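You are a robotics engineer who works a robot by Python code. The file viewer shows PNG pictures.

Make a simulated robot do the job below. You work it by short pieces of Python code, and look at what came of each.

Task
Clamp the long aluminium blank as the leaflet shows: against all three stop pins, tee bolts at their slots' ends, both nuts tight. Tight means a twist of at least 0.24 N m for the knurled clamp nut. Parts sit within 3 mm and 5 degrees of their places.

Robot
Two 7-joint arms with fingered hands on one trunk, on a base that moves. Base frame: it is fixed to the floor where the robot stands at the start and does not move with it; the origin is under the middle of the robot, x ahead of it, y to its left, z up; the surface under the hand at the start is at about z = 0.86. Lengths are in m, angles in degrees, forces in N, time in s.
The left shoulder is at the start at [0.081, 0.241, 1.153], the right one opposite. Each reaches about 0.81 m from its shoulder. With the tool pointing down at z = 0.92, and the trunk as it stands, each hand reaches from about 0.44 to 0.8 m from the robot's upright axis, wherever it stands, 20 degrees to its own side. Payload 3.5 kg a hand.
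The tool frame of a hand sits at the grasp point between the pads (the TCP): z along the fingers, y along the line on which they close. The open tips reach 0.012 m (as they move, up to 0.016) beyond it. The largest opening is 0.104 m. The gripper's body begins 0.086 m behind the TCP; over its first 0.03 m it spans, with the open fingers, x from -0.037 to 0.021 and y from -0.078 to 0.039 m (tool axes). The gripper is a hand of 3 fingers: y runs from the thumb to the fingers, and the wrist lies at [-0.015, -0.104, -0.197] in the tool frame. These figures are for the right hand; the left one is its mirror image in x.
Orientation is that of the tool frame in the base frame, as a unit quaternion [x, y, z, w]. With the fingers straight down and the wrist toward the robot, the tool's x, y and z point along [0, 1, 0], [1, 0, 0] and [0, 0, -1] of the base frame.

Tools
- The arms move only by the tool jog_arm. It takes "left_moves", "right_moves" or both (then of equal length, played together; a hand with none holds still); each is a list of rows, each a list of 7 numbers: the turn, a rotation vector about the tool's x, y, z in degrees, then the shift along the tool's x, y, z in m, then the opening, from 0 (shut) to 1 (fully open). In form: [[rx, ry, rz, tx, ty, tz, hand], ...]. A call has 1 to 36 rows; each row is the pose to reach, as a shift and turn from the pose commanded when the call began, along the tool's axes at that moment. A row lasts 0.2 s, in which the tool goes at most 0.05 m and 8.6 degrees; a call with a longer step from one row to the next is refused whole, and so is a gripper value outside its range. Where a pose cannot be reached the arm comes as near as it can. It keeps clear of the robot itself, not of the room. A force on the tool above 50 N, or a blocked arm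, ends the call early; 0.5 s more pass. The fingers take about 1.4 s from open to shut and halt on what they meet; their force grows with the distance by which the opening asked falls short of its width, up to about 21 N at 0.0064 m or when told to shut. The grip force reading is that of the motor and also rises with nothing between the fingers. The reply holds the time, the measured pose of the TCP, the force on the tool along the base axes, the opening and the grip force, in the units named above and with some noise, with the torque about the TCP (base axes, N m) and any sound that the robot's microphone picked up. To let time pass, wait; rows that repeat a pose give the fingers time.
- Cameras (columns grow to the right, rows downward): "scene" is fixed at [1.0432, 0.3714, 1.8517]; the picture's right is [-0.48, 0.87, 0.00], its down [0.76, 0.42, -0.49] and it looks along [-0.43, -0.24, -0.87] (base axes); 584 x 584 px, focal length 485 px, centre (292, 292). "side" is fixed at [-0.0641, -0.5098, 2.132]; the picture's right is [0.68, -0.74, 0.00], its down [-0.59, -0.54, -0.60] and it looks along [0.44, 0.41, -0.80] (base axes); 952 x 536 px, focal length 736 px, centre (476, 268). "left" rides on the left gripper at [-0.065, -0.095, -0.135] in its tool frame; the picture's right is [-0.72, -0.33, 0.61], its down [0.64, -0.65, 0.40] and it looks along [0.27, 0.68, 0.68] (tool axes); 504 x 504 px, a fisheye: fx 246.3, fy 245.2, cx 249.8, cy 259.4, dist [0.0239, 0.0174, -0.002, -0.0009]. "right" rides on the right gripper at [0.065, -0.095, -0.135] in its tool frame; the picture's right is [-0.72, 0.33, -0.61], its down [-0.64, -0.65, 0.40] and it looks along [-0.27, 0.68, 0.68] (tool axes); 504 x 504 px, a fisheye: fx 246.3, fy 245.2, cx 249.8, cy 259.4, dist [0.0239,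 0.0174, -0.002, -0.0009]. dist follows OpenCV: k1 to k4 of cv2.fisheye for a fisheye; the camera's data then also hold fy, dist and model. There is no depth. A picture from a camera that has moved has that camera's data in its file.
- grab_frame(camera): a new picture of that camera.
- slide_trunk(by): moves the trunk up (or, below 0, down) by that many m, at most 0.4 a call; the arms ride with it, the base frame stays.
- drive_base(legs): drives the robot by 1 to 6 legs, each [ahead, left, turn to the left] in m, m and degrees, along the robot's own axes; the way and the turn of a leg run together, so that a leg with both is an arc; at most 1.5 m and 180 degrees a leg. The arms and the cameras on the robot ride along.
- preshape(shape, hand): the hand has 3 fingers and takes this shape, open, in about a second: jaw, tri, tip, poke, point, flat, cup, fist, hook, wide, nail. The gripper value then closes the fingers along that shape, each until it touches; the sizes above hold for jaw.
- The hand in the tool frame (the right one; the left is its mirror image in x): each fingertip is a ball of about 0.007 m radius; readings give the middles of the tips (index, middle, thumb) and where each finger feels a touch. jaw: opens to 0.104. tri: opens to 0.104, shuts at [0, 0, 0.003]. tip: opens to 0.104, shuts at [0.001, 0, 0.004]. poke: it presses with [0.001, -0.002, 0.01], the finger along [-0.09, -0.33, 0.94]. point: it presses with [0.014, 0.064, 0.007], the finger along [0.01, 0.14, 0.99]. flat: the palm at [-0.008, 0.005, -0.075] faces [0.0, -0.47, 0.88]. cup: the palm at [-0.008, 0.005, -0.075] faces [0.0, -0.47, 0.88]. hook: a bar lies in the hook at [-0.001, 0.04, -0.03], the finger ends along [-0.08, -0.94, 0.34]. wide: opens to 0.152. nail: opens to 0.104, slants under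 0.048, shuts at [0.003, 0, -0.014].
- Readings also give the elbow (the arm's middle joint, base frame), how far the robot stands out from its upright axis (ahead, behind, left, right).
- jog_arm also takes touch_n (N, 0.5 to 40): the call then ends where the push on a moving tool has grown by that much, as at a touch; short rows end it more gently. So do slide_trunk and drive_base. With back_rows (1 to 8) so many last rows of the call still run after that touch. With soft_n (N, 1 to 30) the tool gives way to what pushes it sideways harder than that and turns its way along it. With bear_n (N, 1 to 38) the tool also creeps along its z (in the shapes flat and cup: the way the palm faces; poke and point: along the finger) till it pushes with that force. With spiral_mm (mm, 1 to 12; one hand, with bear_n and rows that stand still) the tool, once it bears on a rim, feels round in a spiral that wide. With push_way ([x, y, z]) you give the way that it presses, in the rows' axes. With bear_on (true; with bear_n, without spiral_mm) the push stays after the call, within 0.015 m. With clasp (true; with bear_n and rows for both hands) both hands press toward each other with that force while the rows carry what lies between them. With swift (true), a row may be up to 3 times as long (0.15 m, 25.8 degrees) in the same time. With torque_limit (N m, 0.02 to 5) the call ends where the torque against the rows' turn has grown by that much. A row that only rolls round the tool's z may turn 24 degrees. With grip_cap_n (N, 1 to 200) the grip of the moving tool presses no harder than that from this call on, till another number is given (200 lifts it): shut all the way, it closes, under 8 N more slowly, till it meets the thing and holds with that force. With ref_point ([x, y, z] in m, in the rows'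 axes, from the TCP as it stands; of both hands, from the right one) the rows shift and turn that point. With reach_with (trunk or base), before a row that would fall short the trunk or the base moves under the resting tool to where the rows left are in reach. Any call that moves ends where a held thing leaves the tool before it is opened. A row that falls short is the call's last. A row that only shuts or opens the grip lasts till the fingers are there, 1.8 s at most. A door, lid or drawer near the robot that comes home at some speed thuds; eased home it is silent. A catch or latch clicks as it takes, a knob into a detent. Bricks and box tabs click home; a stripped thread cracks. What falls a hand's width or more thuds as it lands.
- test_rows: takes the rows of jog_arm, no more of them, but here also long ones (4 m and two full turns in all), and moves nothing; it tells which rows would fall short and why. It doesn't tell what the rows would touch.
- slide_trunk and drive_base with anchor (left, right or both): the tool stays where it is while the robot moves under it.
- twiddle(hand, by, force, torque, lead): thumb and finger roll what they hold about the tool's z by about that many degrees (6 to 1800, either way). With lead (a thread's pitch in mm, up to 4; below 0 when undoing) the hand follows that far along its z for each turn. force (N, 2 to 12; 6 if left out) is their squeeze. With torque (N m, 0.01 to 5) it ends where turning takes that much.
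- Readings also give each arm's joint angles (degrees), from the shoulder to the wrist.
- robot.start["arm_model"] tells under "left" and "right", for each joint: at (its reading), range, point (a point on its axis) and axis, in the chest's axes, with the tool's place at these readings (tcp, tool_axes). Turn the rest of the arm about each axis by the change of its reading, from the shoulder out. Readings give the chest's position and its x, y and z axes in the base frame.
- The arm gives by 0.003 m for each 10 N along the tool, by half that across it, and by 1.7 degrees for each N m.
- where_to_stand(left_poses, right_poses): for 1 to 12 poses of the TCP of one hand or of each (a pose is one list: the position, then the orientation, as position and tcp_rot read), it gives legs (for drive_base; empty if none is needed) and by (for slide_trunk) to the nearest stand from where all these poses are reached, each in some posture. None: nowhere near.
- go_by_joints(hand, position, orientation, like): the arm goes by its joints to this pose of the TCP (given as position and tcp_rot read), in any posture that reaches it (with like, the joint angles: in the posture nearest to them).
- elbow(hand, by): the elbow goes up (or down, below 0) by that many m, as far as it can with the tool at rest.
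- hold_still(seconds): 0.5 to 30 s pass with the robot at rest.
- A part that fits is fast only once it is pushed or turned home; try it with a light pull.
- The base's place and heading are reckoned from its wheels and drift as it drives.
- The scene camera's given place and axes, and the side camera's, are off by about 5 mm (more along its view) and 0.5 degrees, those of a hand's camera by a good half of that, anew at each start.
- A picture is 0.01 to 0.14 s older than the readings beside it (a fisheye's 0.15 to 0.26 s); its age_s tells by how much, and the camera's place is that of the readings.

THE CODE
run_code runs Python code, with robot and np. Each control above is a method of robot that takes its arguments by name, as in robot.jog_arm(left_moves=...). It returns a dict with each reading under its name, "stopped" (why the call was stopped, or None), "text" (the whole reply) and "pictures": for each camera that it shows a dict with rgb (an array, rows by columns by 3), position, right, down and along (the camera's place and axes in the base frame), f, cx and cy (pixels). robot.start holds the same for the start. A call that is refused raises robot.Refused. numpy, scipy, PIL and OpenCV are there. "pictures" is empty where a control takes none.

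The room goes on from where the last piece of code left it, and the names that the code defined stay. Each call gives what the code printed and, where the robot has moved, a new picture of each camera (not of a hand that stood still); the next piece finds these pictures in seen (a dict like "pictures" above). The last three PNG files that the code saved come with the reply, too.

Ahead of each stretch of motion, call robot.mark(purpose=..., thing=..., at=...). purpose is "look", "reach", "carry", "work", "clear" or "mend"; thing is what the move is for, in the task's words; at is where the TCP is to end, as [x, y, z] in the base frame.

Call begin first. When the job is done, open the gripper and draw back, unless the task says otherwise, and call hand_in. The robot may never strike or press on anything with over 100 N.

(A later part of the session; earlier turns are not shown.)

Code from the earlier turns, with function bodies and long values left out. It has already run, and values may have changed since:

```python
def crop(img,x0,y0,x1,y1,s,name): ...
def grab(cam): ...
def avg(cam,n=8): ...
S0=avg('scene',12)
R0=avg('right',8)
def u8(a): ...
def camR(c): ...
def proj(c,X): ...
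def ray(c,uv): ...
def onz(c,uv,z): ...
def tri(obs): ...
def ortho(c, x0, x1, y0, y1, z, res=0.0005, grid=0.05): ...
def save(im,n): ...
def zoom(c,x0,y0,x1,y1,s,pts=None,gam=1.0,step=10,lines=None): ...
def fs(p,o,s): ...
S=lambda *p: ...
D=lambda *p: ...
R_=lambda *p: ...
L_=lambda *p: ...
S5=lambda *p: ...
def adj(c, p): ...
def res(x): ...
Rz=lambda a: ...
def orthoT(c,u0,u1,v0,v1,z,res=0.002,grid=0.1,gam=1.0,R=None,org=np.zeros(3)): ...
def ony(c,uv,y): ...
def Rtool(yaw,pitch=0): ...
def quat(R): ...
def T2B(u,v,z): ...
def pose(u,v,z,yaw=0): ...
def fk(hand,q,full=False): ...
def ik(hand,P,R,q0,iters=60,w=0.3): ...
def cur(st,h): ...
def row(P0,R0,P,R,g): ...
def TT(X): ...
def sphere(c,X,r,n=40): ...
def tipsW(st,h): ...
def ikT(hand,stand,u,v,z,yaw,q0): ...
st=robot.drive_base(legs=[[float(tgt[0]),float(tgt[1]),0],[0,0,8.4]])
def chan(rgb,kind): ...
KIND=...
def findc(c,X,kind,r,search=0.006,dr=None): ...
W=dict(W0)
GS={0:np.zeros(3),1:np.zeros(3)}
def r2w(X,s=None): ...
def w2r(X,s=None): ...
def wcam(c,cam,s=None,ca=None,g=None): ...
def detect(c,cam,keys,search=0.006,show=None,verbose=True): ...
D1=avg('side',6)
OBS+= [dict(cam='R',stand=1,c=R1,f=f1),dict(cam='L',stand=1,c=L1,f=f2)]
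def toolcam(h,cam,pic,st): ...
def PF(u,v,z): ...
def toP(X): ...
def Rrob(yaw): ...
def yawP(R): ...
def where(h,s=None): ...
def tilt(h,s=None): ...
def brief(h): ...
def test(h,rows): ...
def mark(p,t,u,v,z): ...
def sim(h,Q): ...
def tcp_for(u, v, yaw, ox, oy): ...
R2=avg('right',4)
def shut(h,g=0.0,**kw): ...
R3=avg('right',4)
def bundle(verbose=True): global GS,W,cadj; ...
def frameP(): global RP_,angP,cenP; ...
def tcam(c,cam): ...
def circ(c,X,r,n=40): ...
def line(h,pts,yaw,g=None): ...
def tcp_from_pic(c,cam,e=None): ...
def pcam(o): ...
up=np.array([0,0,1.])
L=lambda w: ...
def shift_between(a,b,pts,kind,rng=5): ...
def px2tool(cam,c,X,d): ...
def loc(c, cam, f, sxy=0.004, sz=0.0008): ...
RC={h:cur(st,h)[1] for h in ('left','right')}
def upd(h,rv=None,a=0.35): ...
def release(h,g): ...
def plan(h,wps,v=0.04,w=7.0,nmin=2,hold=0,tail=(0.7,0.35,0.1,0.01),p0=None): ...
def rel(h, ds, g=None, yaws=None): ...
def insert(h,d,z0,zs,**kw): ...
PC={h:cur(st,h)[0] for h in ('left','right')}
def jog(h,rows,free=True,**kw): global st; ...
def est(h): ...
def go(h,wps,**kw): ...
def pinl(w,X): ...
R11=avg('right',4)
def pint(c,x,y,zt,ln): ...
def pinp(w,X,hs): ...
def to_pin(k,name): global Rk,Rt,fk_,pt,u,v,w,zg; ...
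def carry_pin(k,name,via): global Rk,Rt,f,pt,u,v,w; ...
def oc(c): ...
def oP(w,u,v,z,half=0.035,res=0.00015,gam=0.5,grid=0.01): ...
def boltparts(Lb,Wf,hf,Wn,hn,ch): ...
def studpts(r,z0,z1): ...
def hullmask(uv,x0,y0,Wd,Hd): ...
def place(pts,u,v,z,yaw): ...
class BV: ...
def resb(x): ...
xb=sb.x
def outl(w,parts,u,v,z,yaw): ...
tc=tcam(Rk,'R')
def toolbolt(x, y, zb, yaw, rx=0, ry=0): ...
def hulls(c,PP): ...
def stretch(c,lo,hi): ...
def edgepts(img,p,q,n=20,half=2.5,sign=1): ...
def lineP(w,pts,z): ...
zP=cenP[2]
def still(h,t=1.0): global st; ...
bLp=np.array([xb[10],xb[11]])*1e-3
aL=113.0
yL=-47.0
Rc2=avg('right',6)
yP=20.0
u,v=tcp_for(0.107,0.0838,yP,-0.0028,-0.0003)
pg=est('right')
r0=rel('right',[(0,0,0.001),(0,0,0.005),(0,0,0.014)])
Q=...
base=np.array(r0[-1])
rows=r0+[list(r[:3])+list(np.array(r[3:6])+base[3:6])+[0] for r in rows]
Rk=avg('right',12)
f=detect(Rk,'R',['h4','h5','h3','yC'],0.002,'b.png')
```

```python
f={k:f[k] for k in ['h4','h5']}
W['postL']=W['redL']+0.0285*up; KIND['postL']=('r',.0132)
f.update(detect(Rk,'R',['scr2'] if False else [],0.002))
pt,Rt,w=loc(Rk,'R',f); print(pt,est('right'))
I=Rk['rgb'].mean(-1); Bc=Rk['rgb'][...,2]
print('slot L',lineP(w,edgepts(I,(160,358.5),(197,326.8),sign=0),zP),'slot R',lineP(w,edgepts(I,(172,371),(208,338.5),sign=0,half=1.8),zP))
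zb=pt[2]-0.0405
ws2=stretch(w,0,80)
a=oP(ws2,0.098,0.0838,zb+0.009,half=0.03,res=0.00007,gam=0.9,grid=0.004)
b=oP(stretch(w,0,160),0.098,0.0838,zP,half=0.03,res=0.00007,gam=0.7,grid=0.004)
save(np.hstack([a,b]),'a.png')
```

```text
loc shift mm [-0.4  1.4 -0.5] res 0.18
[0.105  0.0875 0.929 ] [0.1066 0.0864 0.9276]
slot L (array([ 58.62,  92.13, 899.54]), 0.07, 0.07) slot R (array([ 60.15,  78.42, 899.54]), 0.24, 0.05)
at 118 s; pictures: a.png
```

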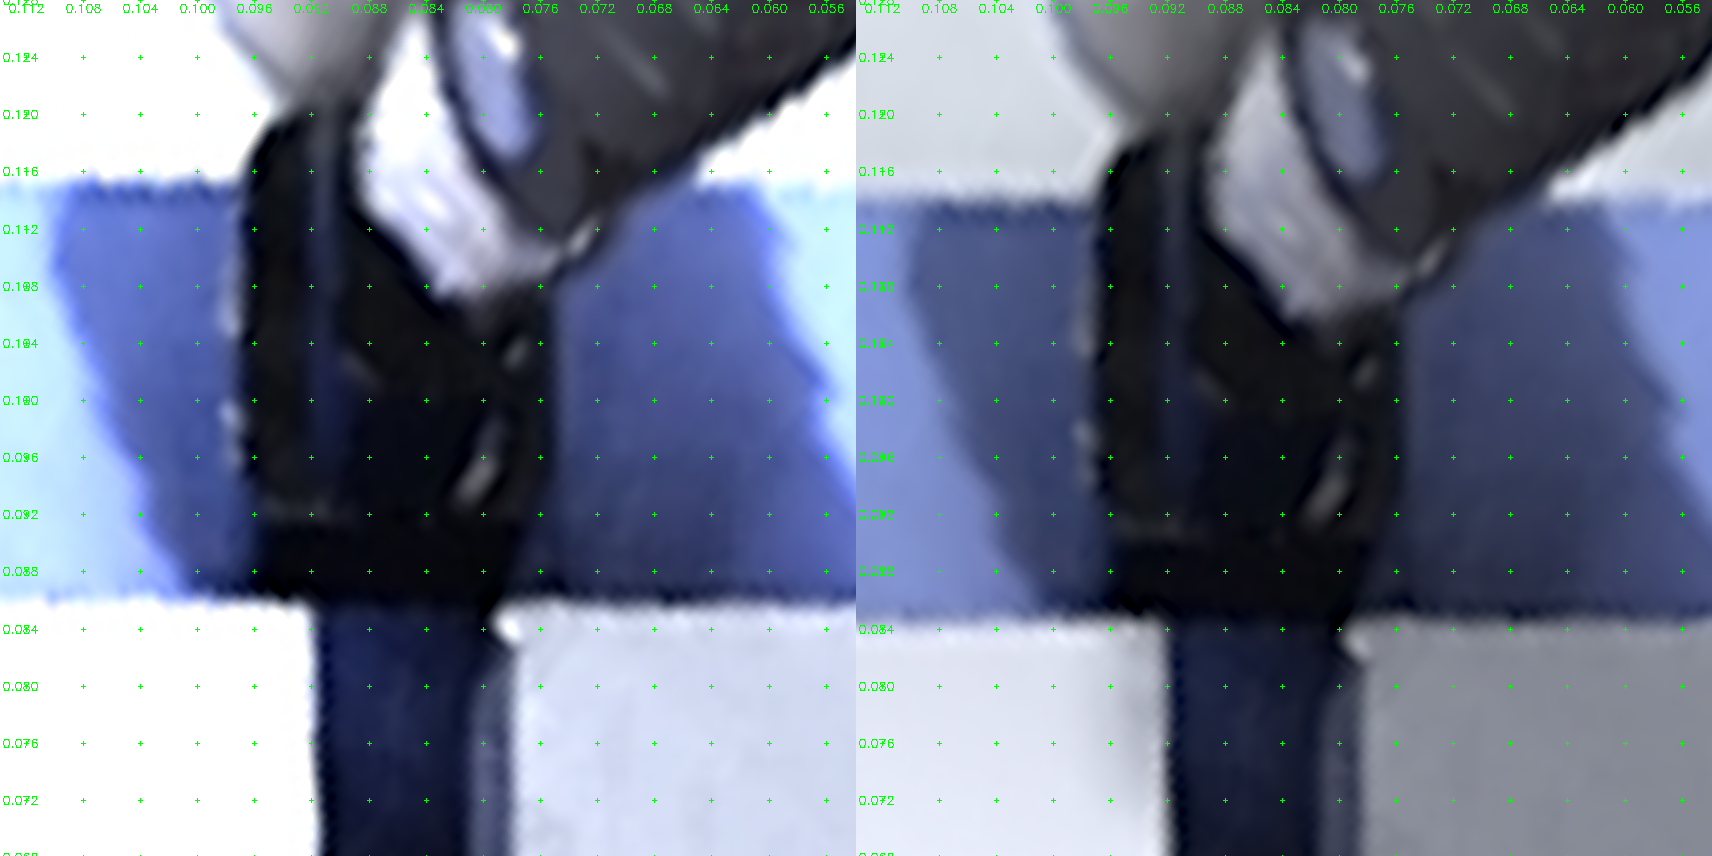

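```python
dz=[-0.003,-0.006,-0.008,-0.0095,-0.011,-0.012,-0.013,-0.014,-0.015,-0.016,-0.017,-0.018]
fr=[0.5]+[1]*11
jog('right',rel('right',[(-0.001*a,-0.0007*a,z) for a,z in zip(fr,dz)]),touch_n=2,grip_cap_n=8); print(st['right_fingertips'])
Rk=avg('right',12)
f=detect(Rk,'R',['h4','h5'],0.002); pt,Rt,w=loc(Rk,'R',f); print(pt,est('right'))
I=Rk['rgb'].mean(-1)
pL=proj(w,np.array([PF(0.04,0.0915,zP),PF(0.08,0.0915,zP)])); pR=proj(w,np.array([PF(0.04,0.078,zP),PF(0.08,0.078,zP)]))
print('slot L',lineP(w,edgepts(I,*pL,sign=0),zP),'slot R',lineP(w,edgepts(I,*pR,sign=0,half=1.8),zP))
a=oP(stretch(w,0,80),0.098,0.0838,0.8745+0.009,half=0.03,res=0.00007,gam=0.9,grid=0.004)
b=oP(stretch(w,0,80),0.098,0.0838,0.8745+0.021,half=0.03,res=0.00007,gam=0.7,grid=0.004)
save(np.hstack([a,b]),'a.png')
```

```text
t 120.3 right at [104.7  85.8 915.7] yaw 20.1 tilt [0. 0.] F [-0.4 -0.  -0.5] M [0.0, 0.02, -0.04] w 0.0 gf 8.1 stop stopped in row 10 (right hand): the force on the tool changed by as much as was asked; the commanded pose now lies on the row's line, as far along as the tool got q [105.5, 36.0, -108.2, 58.7, 79.1, -48.0, 38.7] elb [-0.192 -0.151  1.156]
   > right_touch: [[0.0029, 0.0041, 0.0038], [-0.0061, 0.004, 0.0046], [-0.0018, -0.0033, 0.0033]]
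   > right joints allow a turn about the tool's z of: [60.0, -40.0]
   > stopped in row 10 (right hand): the force on the tool changed by as much as was asked; the commanded pose now lies on the row's line, as far along as the tool got
   est [105.3  85.7 915.7] 20.0
[[0.0065, 0.0058, 0.004], [-0.0111, 0.005, 0.0038], [0.0004, -0.0084, 0.0023]]
h4 [ 1.4876 -0.3422] 5.2 [284.2 449.6]
h5 [1.3123 0.0208] 4.1 [237.  399.2]
loc shift mm [-1.2 -0.2 -0.3] res 0.15
[0.1048 0.0855 0.9148] [0.1053 0.0857 0.9157]
slot L (array([ 59.34,  91.15, 899.54]), 0.33, 0.06) slot R (array([ 59.39,  77.41, 899.54]), 0.21, 0.06)
at 120 s; pictures: scene, right, side, a.png
```

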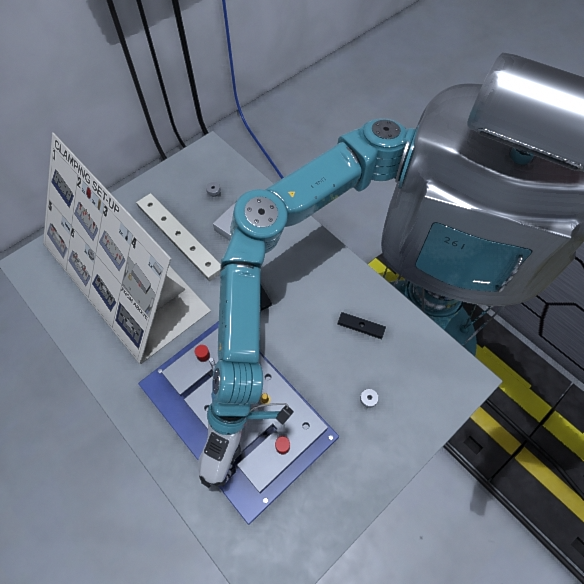

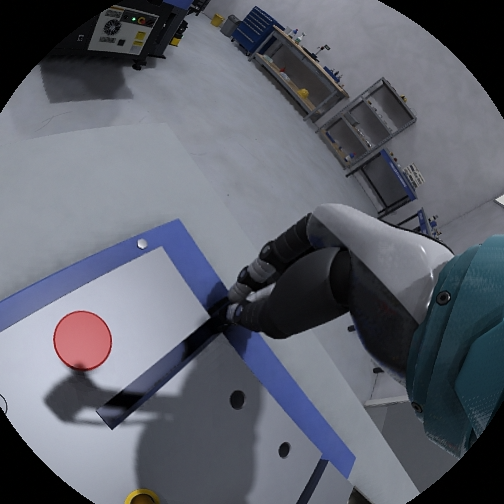

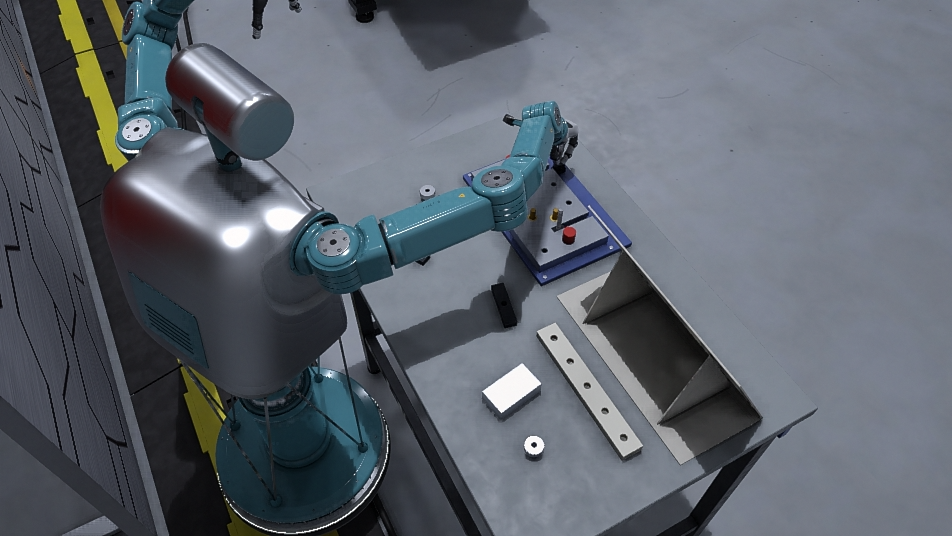

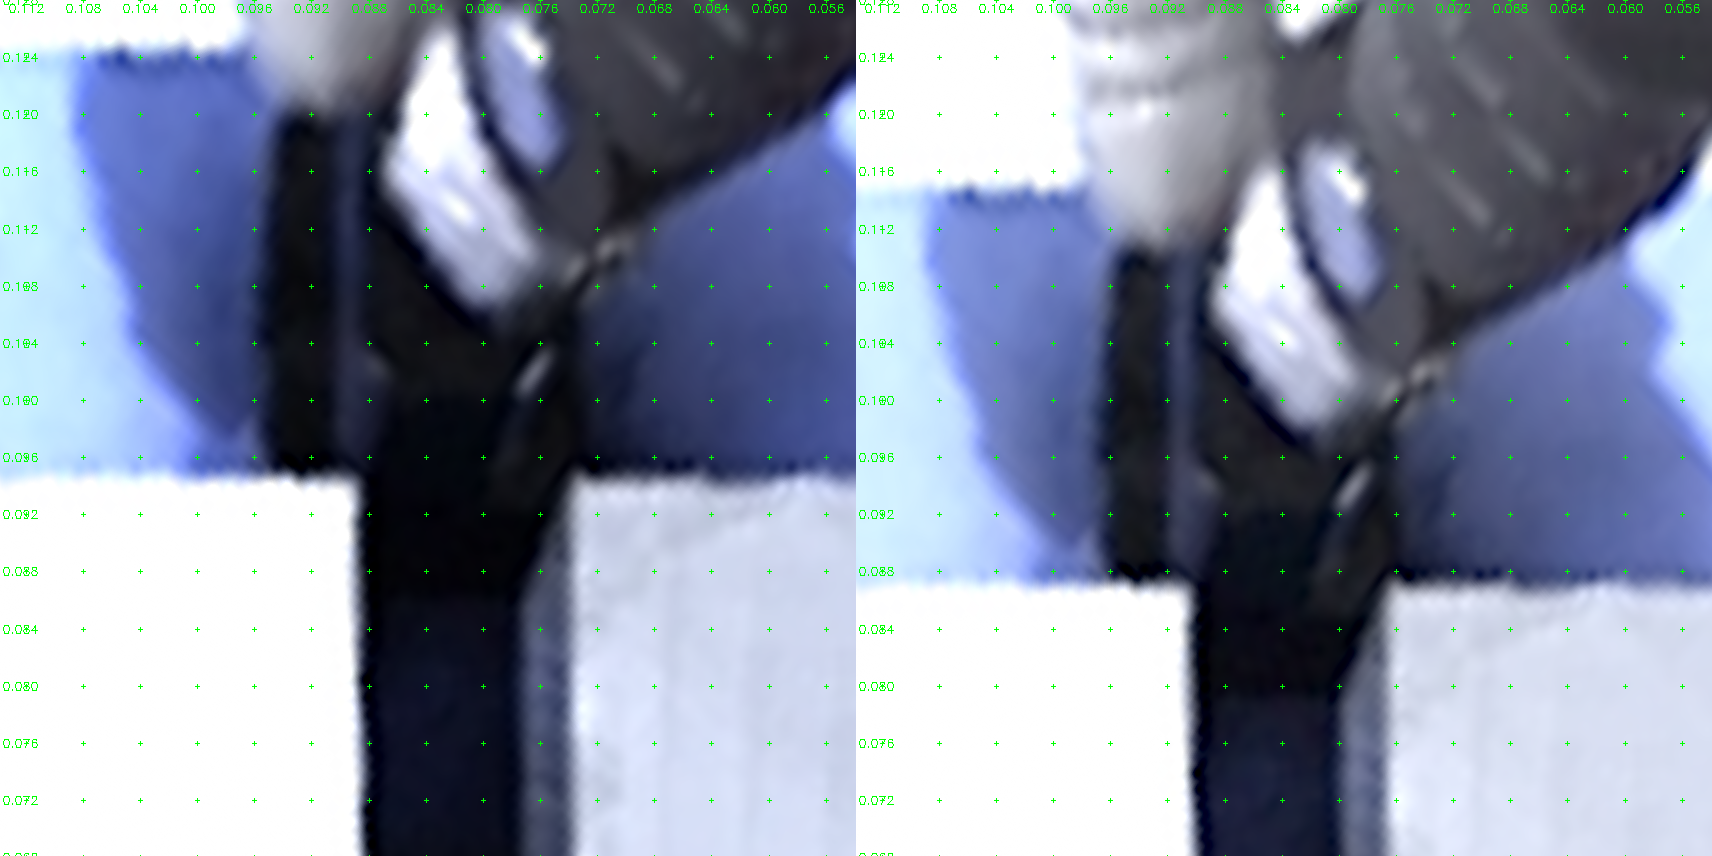

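```python
mark('work','left tee bolt',-0.002,0.0857,0.916)
dz=0.0004
du=[1.5,4,6.5,9,12,15.5,19.5,24,28.5,33,37.5,42,46.5,51,55.5,60,64.5,69,73.5,78,82.5,87,91,95,98,100.5,102.5,104,105.5,106.8,108,109.2,110.4,111.6]
jog('right',rel('right',[(-d*1e-3,0,dz) for d in du]),touch_n=3.5,grip_cap_n=8); print(st['right_fingertips'])
Rk=avg('right',6)
save(np.hstack([zoom(stretch(Rk,0,90),185,270,285,370,9,gam=0.8),zoom(Rk,185,270,285,370,9,gam=0.6)]),'a.png')
```

```text
t 127.8 right at [ -3.9  85.  915.8] yaw 20.1 tilt [0. 0.] F [ 0.1  0.4 -2. ] M [0.0, 0.0, 0.01] w 0.0 gf 8.2 stop stopped in row 34 (right hand): the force on the tool changed by as much as was asked; the commanded pose now lies on the row's line, as far along as the tool got q [110.6, 48.1, -110.8, 95.6, 61.0, -57.2, 67.0] elb [-0.207 -0.217  1.175]
   > right_touch: [[0.0021, 0.0052, 0.0031], [-0.0067, 0.0048, 0.0036], [-0.0005, -0.0005, 0.0037]]
   > right joints allow a turn about the tool's z of: [110.0, -100.0]
   > stopped in row 34 (right hand): the force on the tool changed by as much as was asked; the commanded pose now lies on the row's line, as far along as the tool got
   est [ -5.3  85.4 915.8] 20.0
[[0.0075, 0.0052, 0.003], [-0.0104, 0.0071, 0.0039], [0.0003, -0.0067, 0.0029]]
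at 128 s; pictures: scene, right, side, a.png
```

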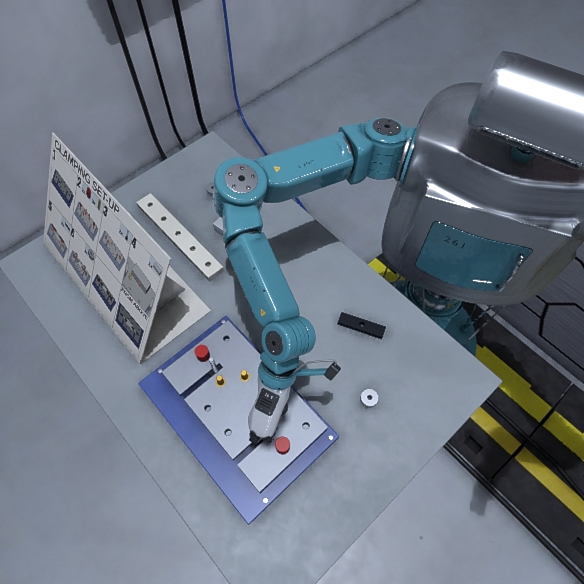

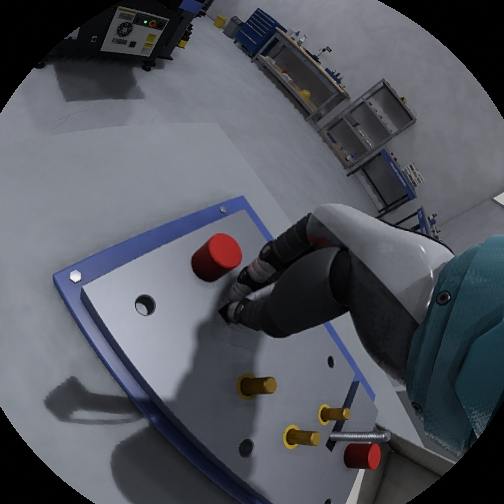

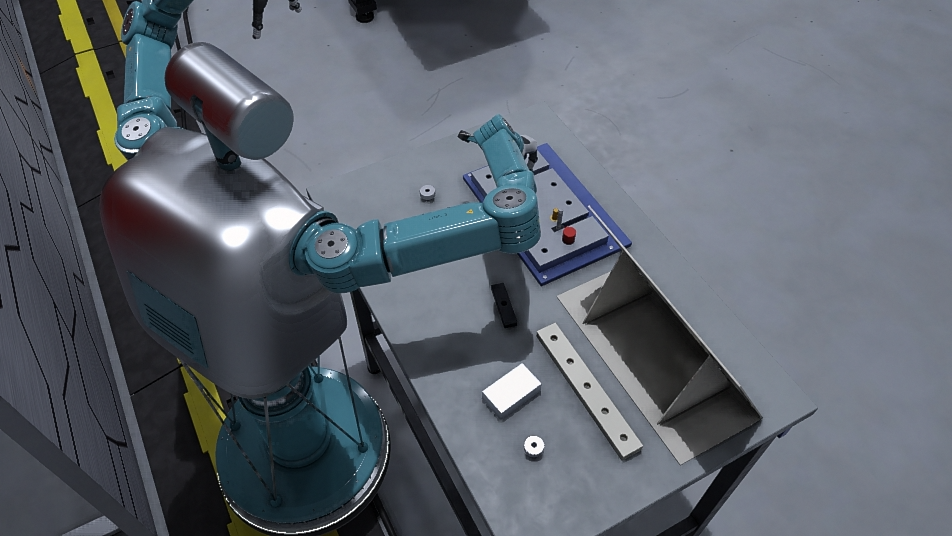

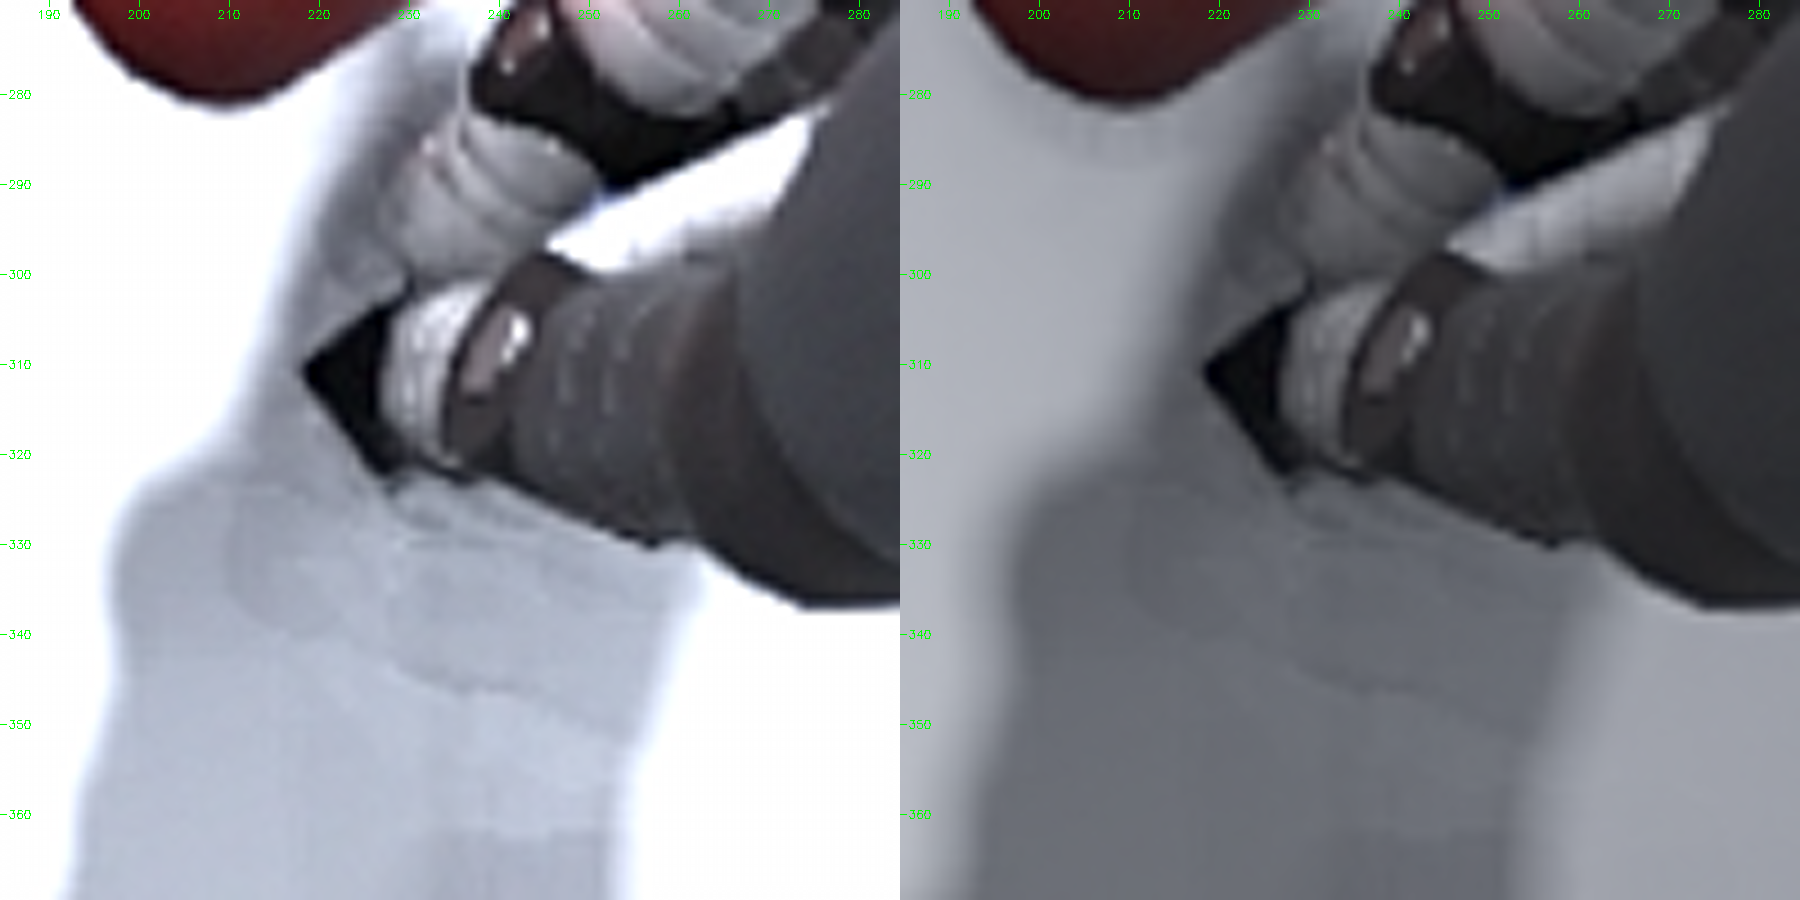

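```python
bundle()
for k in ['nutL','nutR','strapL','strapR']: print(k,toP(W[k])*1000)
Dk=avg('side',6); Sk=avg('scene',6)
c0=(-0.281,-0.370)
vs=[oc(R0),wcam(D1,'D'),wcam(S0,'S'),oc(R3),oc(R2),oc(R11)]
T=[oP(w,c0[0],c0[1],0.889,half=0.065,res=0.0002,gam=0.8,grid=0.01) for w in vs]
save(np.vstack([np.hstack(T[:3]),np.hstack(T[3:])]),'a.png')
```

```text
rms px [0.13, 0.12, 0.17, 0.12, 0.14, 0.1, 0.19, 0.14, 0.05, 0.06, 0.12, 0.03, 0.08, 0.07, 0.08, 0.15, 0.2, 0.07, 0.05, 0.08, 0.07, 0.07, 0.1]
R [-0.0006  0.0017 -0.0051  0.0017 -0.0011 -0.0045] L [ 0.0018  0.0012  0.     -0.0003  0.0012  0.0042] {0: array([0., 0., 0.]), 1: array([0.0007, 0.0041, 0.0059])} -18.74042876555609 [0.8434 0.1462 0.9   ]
pic errs mm [array([-0. , -0.9,  0.1, -1. ,  0. , -0.2]), array([-0. ,  0.6,  0. ,  0.9, -0.2,  0.3]), array([-0.5,  0. , -0.6,  0.2,  0.6, -0.2]), array([-0. , -0.7,  0.1, -0.3,  0.1, -0.4])]
nutL [-197.4093  166.0843  881.9074]
nutR [-300.316  -486.0753  881.6909]
strapL [-306.9956   40.1213  873.3936]
strapR [-193.9223 -186.7943  874.4412]
at 128 s; pictures: a.png
```

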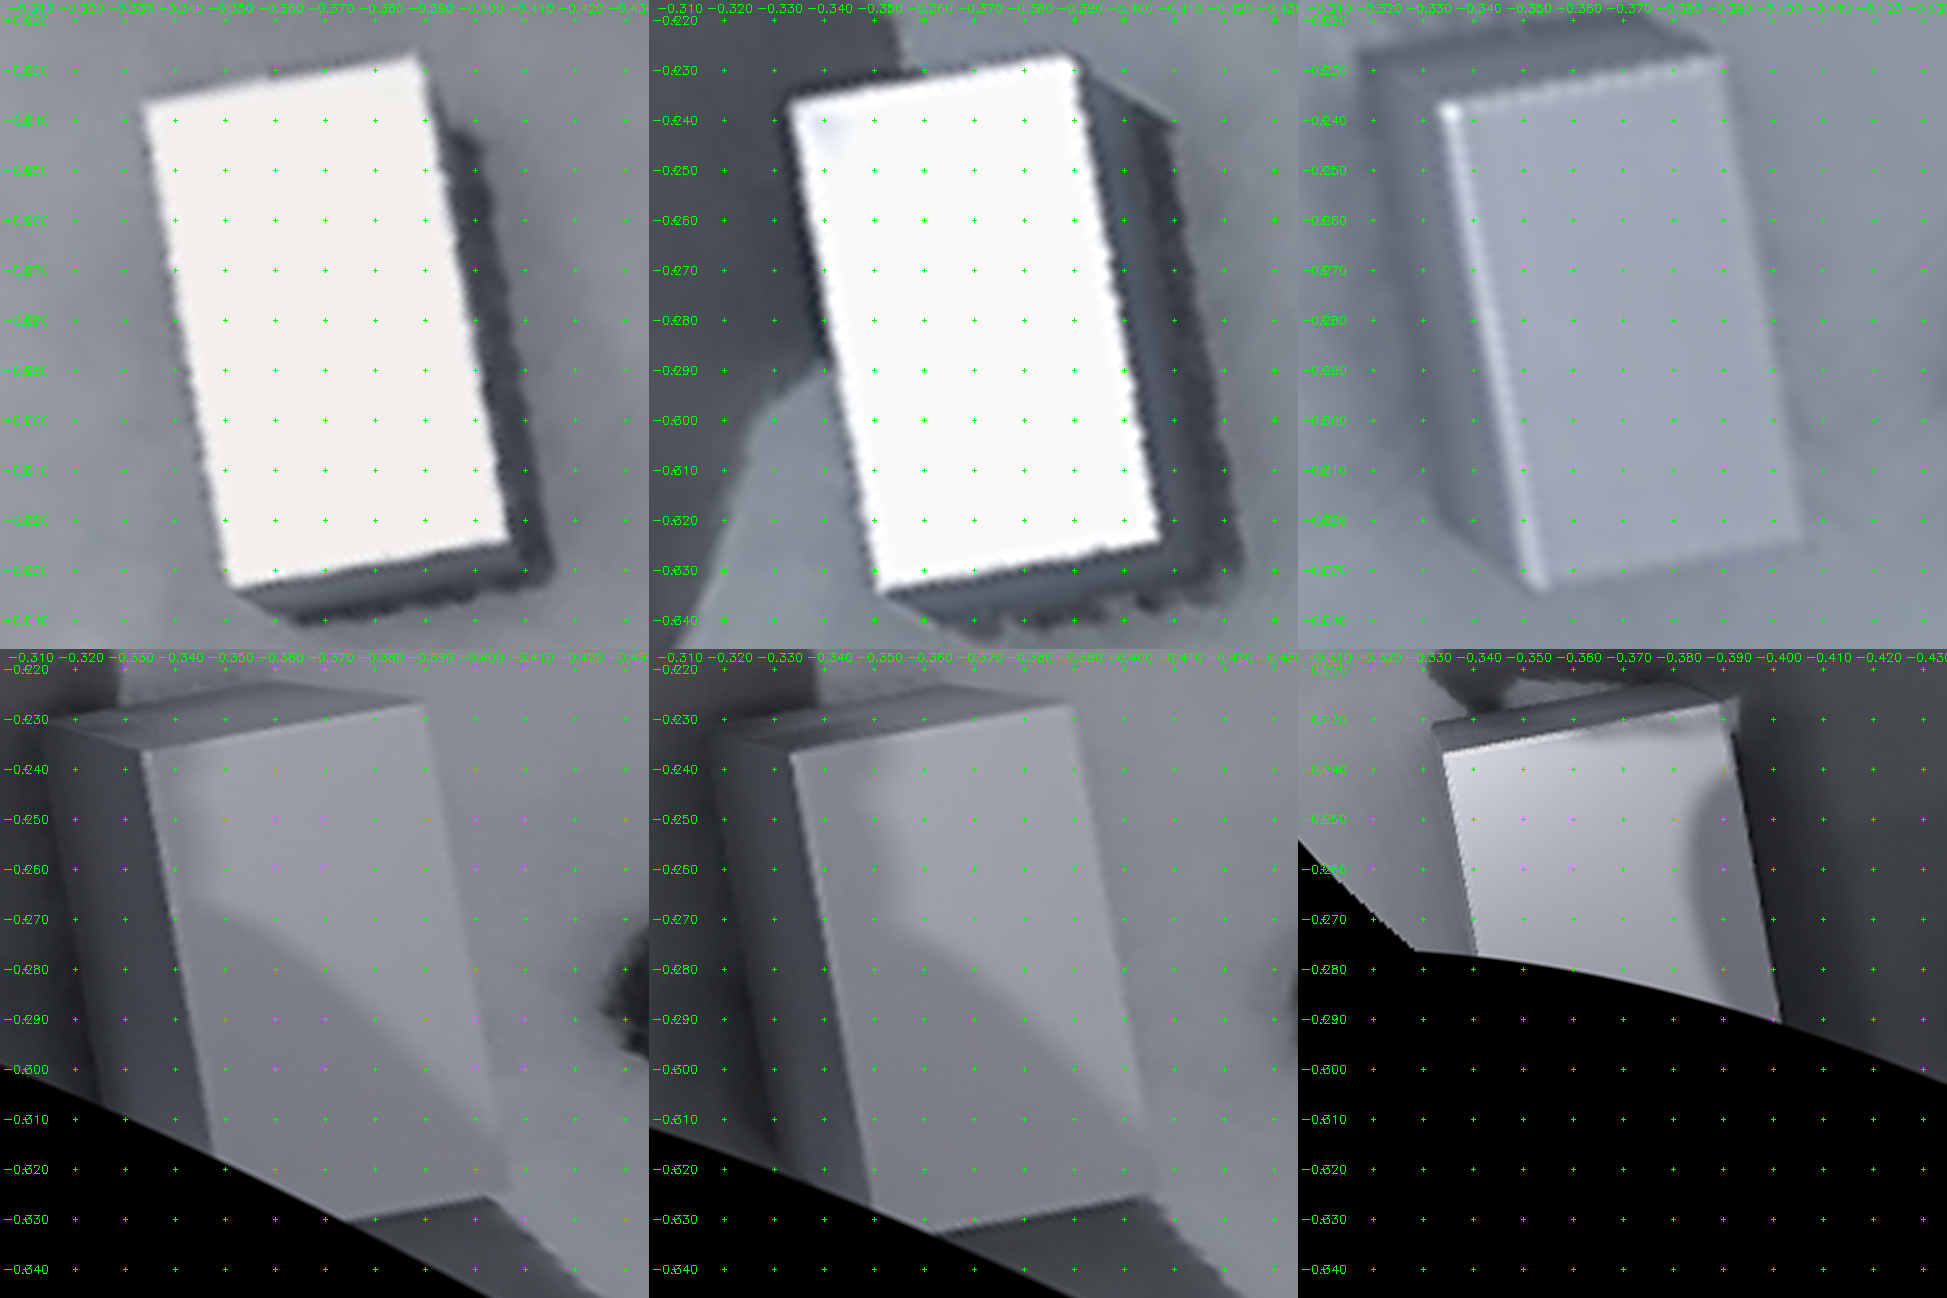

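```python
ax=toP(r2w(np.array(list(st['robot x, y, heading'][:2])+[0.]))); head=st['robot x, y, heading'][2]+np.degrees(GS[1][2])-angP; print(ax,head)
bC=np.array([-0.2803,-0.3702]); bA=10.1; yB_=bA-90
turn=-27.0
ub,vb=tcp_for(bC[0],bC[1],yB_,-0.0012,0)
pre=Rz(-turn)@(np.array([ub,vb,0])-ax)+ax; print(pre)
pg=est('right')
wps=[(pg[0],pg[1],0.972,20,.22),(-0.05,0.02,0.982,-8,.4),(-0.10,-0.08,0.97,-38,.65),(pre[0],pre[1],0.94,yB_-turn,.8)]
rows,Q=plan('right',wps,p0=pg,tail=(0.7,0.35,0.1)); test('right',rows); sim('right',Q)
```

```text
[-0.6817  0.0429  0.    ] 27.176534204417187
[-0.1355 -0.1422  0.    ]
15 rows: every row is in reach
[ 110.   49. -107.   97.   62.  -60.   65.] 0.0 elb [-0.204 -0.219  1.177] wr [-0.098  0.035  1.13 ] 0.429
[ 112.   49. -104.   97.   65.  -64.   62.] 0.0 elb [-0.206 -0.222  1.185] wr [-0.098  0.035  1.162] 0.429
[ 113.   51. -102.  100.   64.  -70.   68.] 0.0 elb [-0.209 -0.229  1.186] wr [-0.111  0.033  1.175] 0.417
[ 113.   53. -100.  104.   62.  -76.   75.] 0.0 elb [-0.211 -0.237  1.185] wr [-0.126  0.029  1.177] 0.403
[112.  54. -99. 108.  60. -82.  82.] 0.0 elb [-0.214 -0.244  1.184] wr [-0.139  0.026  1.179] 0.389
[112.  55. -99. 111.  60. -88.  89.] 0.0 elb [-0.216 -0.25   1.182] wr [-0.151  0.022  1.179] 0.376
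[112.  57. -98. 114.  60. -93.  95.] 0.0 elb [-0.219 -0.258  1.181] wr [-0.162  0.016  1.179] 0.364
[112.  59. -98. 117.  60. -97. 102.] 0.0 elb [-0.224 -0.267  1.18 ] wr [-0.171  0.007  1.178] 0.353
[ 112.   61.  -99.  120.   61. -101.  108.] 0.0 elb [-0.229 -0.278  1.178] wr [-0.178 -0.003  1.175] 0.341
[ 113.   64.  -99.  122.   62. -105.  113.] 0.0 elb [-0.236 -0.29   1.175] wr [-0.185 -0.015  1.171] 0.33
[ 113.   67. -100.  125.   63. -108.  119.] 0.0 elb [-0.244 -0.304  1.172] wr [-0.192 -0.029  1.167] 0.319
[ 112.   71. -101.  128.   63. -111.  125.] 0.0 elb [-0.255 -0.32   1.166] wr [-0.2   -0.045  1.156] 0.305
[ 111.   74. -102.  131.   63. -112.  129.] 0.0 elb [-0.265 -0.332  1.16 ] wr [-0.207 -0.059  1.145] 0.296
[ 110.   75. -102.  132.   63. -112.  131.] 0.0 elb [-0.271 -0.338  1.157] wr [-0.21  -0.066  1.139] 0.291
[ 109.   76. -102.  132.   63. -112.  132.] 0.0 elb [-0.273 -0.34   1.156] wr [-0.211 -0.068  1.137] 0.29
at 128 s; pictures: scene, side
```

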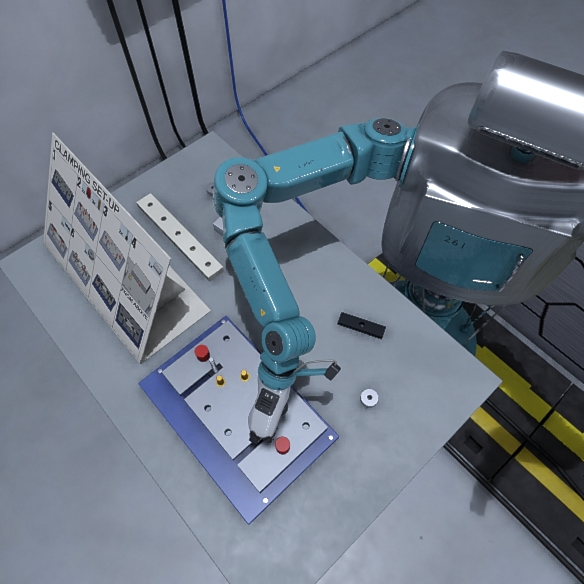

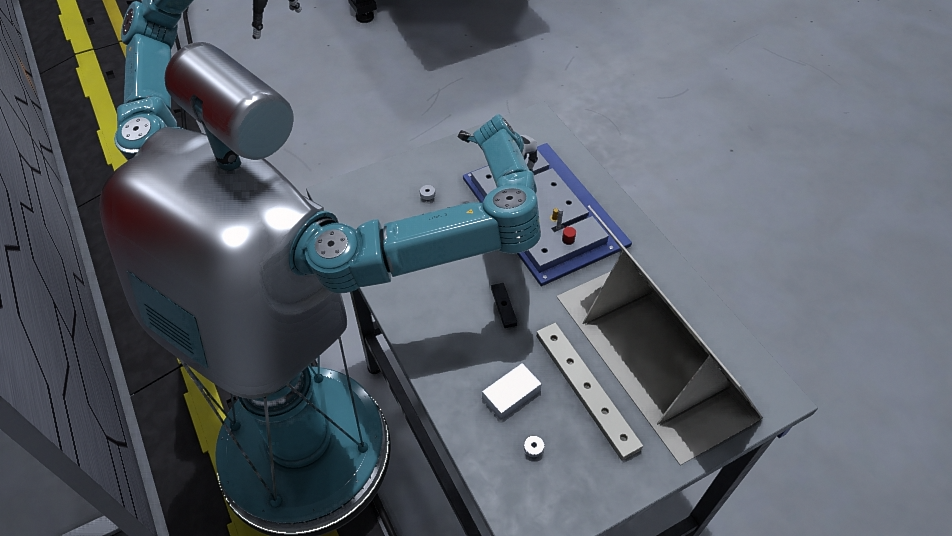

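```python
mark('clear','left tee bolt',pg[0],pg[1],0.972)
release('right',0.2)
mark('reach','long aluminium blank',ub,vb,0.8785)
pg=est('right')
go('right',[(pg[0],pg[1],0.974,20,.22),(-0.05,0.02,0.982,-8,.4),(-0.10,-0.08,0.97,-38,.65),(pre[0],pre[1],0.94,yB_-turn,.8)],tail=(0.7,0.35,0.1))
st=robot.drive_base(legs=[[0,0,turn]]); print(st['robot x, y, heading'],st['stopped'])
GS[2]=GS[1].copy(); STAND=2
for h in ('left','right'): PC[h],RC[h]=cur(st,h); brief(h)
R20=avg('right',4); L20=avg('left',4); S20=avg('scene',6); D20=avg('side',6)
```

```text
t 128.8 right at [ -4.   86.4 916.7] yaw 20.0 tilt [0. 0.] F [-0.4 -0.6  0.3] M [-0.04, 0.02, 0.02] w 0.0208 gf 0.0 stop None q [110.6, 48.0, -110.8, 95.7, 61.0, -57.3, 67.2] elb [-0.203 -0.214  1.176]
   > left_mean force: [0.1, 0.14, 0.26]
   > right_mean force: [0.42, -0.22, -1.03]
   > right joints allow a turn about the tool's z of: [110.0, -100.0]
   est [ -4.7  85.5 916.1] 20.0
15 rows: every row is in reach
t 132.1 right at [-135.7 -143.   939.7] yaw -52.7 tilt [0.26 0.01] F [ 0.4 -0.4 -0.2] M [-0.01, -0.02, 0.0] w 0.0847 gf 0.1 stop None q [116.6, 75.3, -111.3, 131.5, 62.8, -109.4, 132.6] elb [-0.274 -0.34   1.171]
   > right joints allow a turn about the tool's z of: [40.0, -290.0]
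   est [-135.6 -142.6  939.8] -52.8
[0.2162, 0.4007, -19.0] None
t 134.0 left at [-212.3  300.5 1201.4] yaw 0.1 tilt [ 0.03 -0.16] F [0.2 0.3 0.4] M [-0.03, 0.01, 0.02] w 0.1037 gf 0.1 stop None q [108.5, 49.3, -46.8, 111.3, 79.4, -115.4, 52.6] elb [-0.389  0.5    1.203]
t 134.0 right at [-278.8 -370.3  940.2] yaw -79.9 tilt [ 0.25 -0.05] F [-0.3  0.1  0.5] M [-0.01, 0.02, 0.0] w 0.0847 gf 0.0 stop None q [116.6, 75.2, -111.3, 131.5, 62.9, -109.4, 132.6] elb [-0.494 -0.483  1.169]
at 134 s; pictures: scene, right, left, side
```

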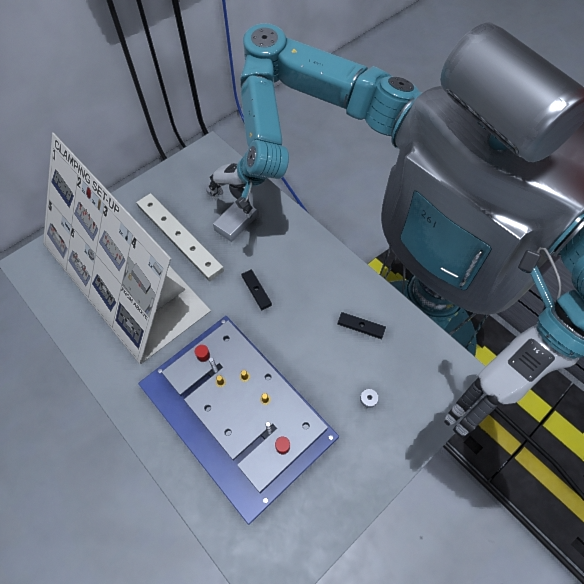

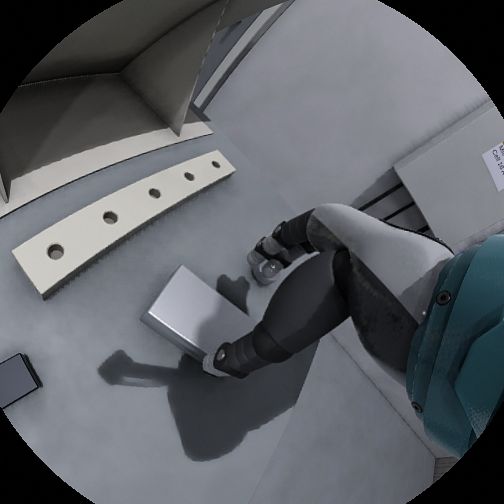

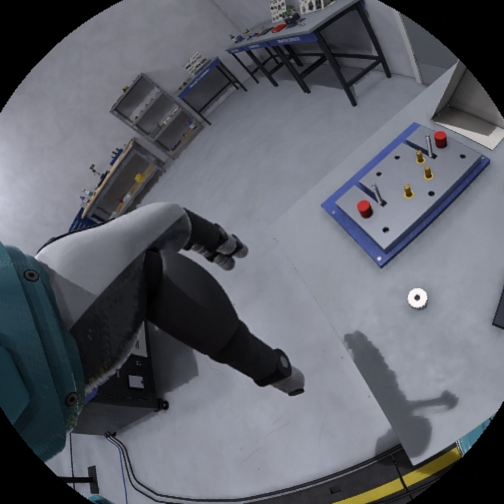

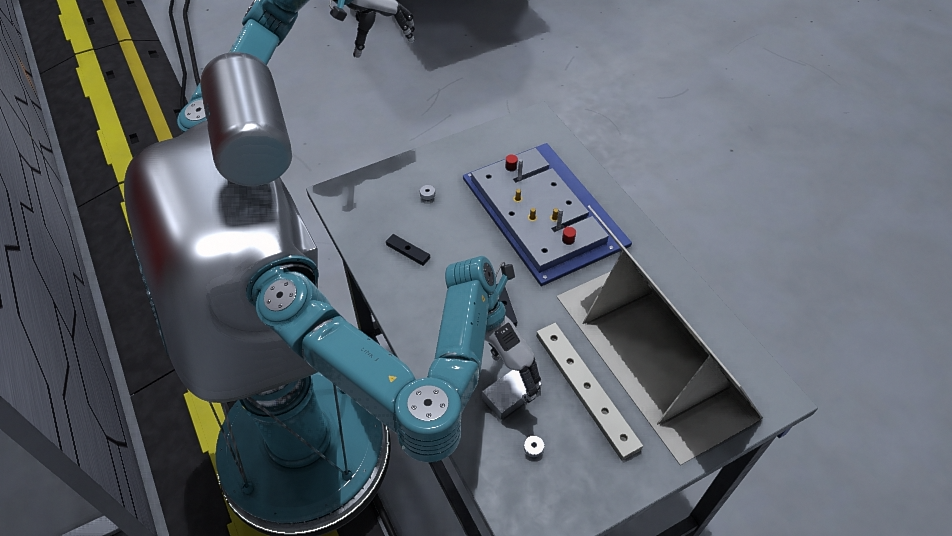

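```python
KIND.update({k:('d',0.006) for k in ['h1','h2','h3','h4','h5']})
fR=detect(R20,'R',['rk1','rk2','rk3','rk4'],0.012,'b.png')
fL=detect(L20,'L',['h1','h2','h3','h4','h5','nutL','scr2','scr1'],0.012,'c.png')
OBS+=[dict(cam='R',stand=2,c=R20,f=fR),dict(cam='L',stand=2,c=L20,f=fL)]
bundle(); 
for h in ('left','right'): print(est(h),yawP(RC[h]))
ws=wcam(S20,'S'); wd=wcam(D20,'D'); wl=oc(L20)
def stud(w,u,v): return [circ(w,PF(u,v,cenP[2]-0.003),.005),circ(w,PF(u,v,0.957),.004)]
def allp(w): return stud(w,0,-0.084)+stud(w,0,0.084)+[circ(w,W[k]+0.026*up,.005) for k in('yA','yB','yC')]+[circ(w,W[k]+0.028*up,.013) for k in('redR','redL')]
save(np.hstack([zoom(S20,190,340,300,460,8,gam=0.8,lines=allp(ws)),zoom(D20,490,145,600,265,8,gam=0.8,lines=allp(wd))]),'a.png')
```

```text
rk1 [0.1207 1.5184] 7.6 [ 55.2 251.3]
rk2 [0.1687 1.3762] 7.2 [109.9 217.3]
rk3 [0.8122 2.5962] 6.3 [154.3 192.9]
rk4 [0.608  2.2634] 6.3 [188.9 176.1]
h1 [ 1.2034 -0.4381] 5.9 [462.3 155.9]
h2 [0.5839 0.3027] 6.8 [431.  193.2]
h3 [0.7875 0.7936] 6.9 [385.2 229.3]
h4 [1.4372 0.4324] 6.2 [396.7 157.1]
h5 [1.2151 0.6213] 6.1 [378.4 173.6]
nutL [-0.8896  1.0718] 9.1 [416.8 297.3]
scr2 [-0.9387  1.5301] 6.2 [378.8 258.1]
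scr1 [ 0.7592 -0.0603] 3.1 [482.6 157.5]
rms px [0.13, 0.13, 0.17, 0.12, 0.15, 0.09, 0.18, 0.15, 0.05, 0.06, 0.12, 0.05, 0.07, 0.07, 0.09, 0.16, 0.21, 0.07, 0.08, 0.09, 0.07, 0.07, 0.1, 0.11, 0.14]
R [-0.0006  0.0017 -0.0054  0.0016 -0.0012 -0.0047] L [0.0019 0.0011 0.0003 0.0001 0.0015 0.0037] {0: array([0., 0., 0.]), 1: array([0.0008, 0.0041, 0.0057]), 2: array([0.0005, 0.0025, 0.0028])} -18.751219461384803 [0.8435 0.1463 0.9001]
pic errs mm [array([-0.5, -0. , -0.5,  0.2,  0.6, -0.2]), array([-0.1, -0.7,  0.1, -0.2,  0.1, -0.4]), array([ 0.1, -0. , -0.1, -0.2, -0.2, -0.1]), array([ 0.3,  0.1,  0.3,  0.8, -0. , -0.6])]
[-0.2108  0.2991  1.2014] -0.05065419491754142
[-0.2793 -0.3715  0.9402] -80.03309971743764
at 134 s; pictures: b.png, c.png, a.png
```

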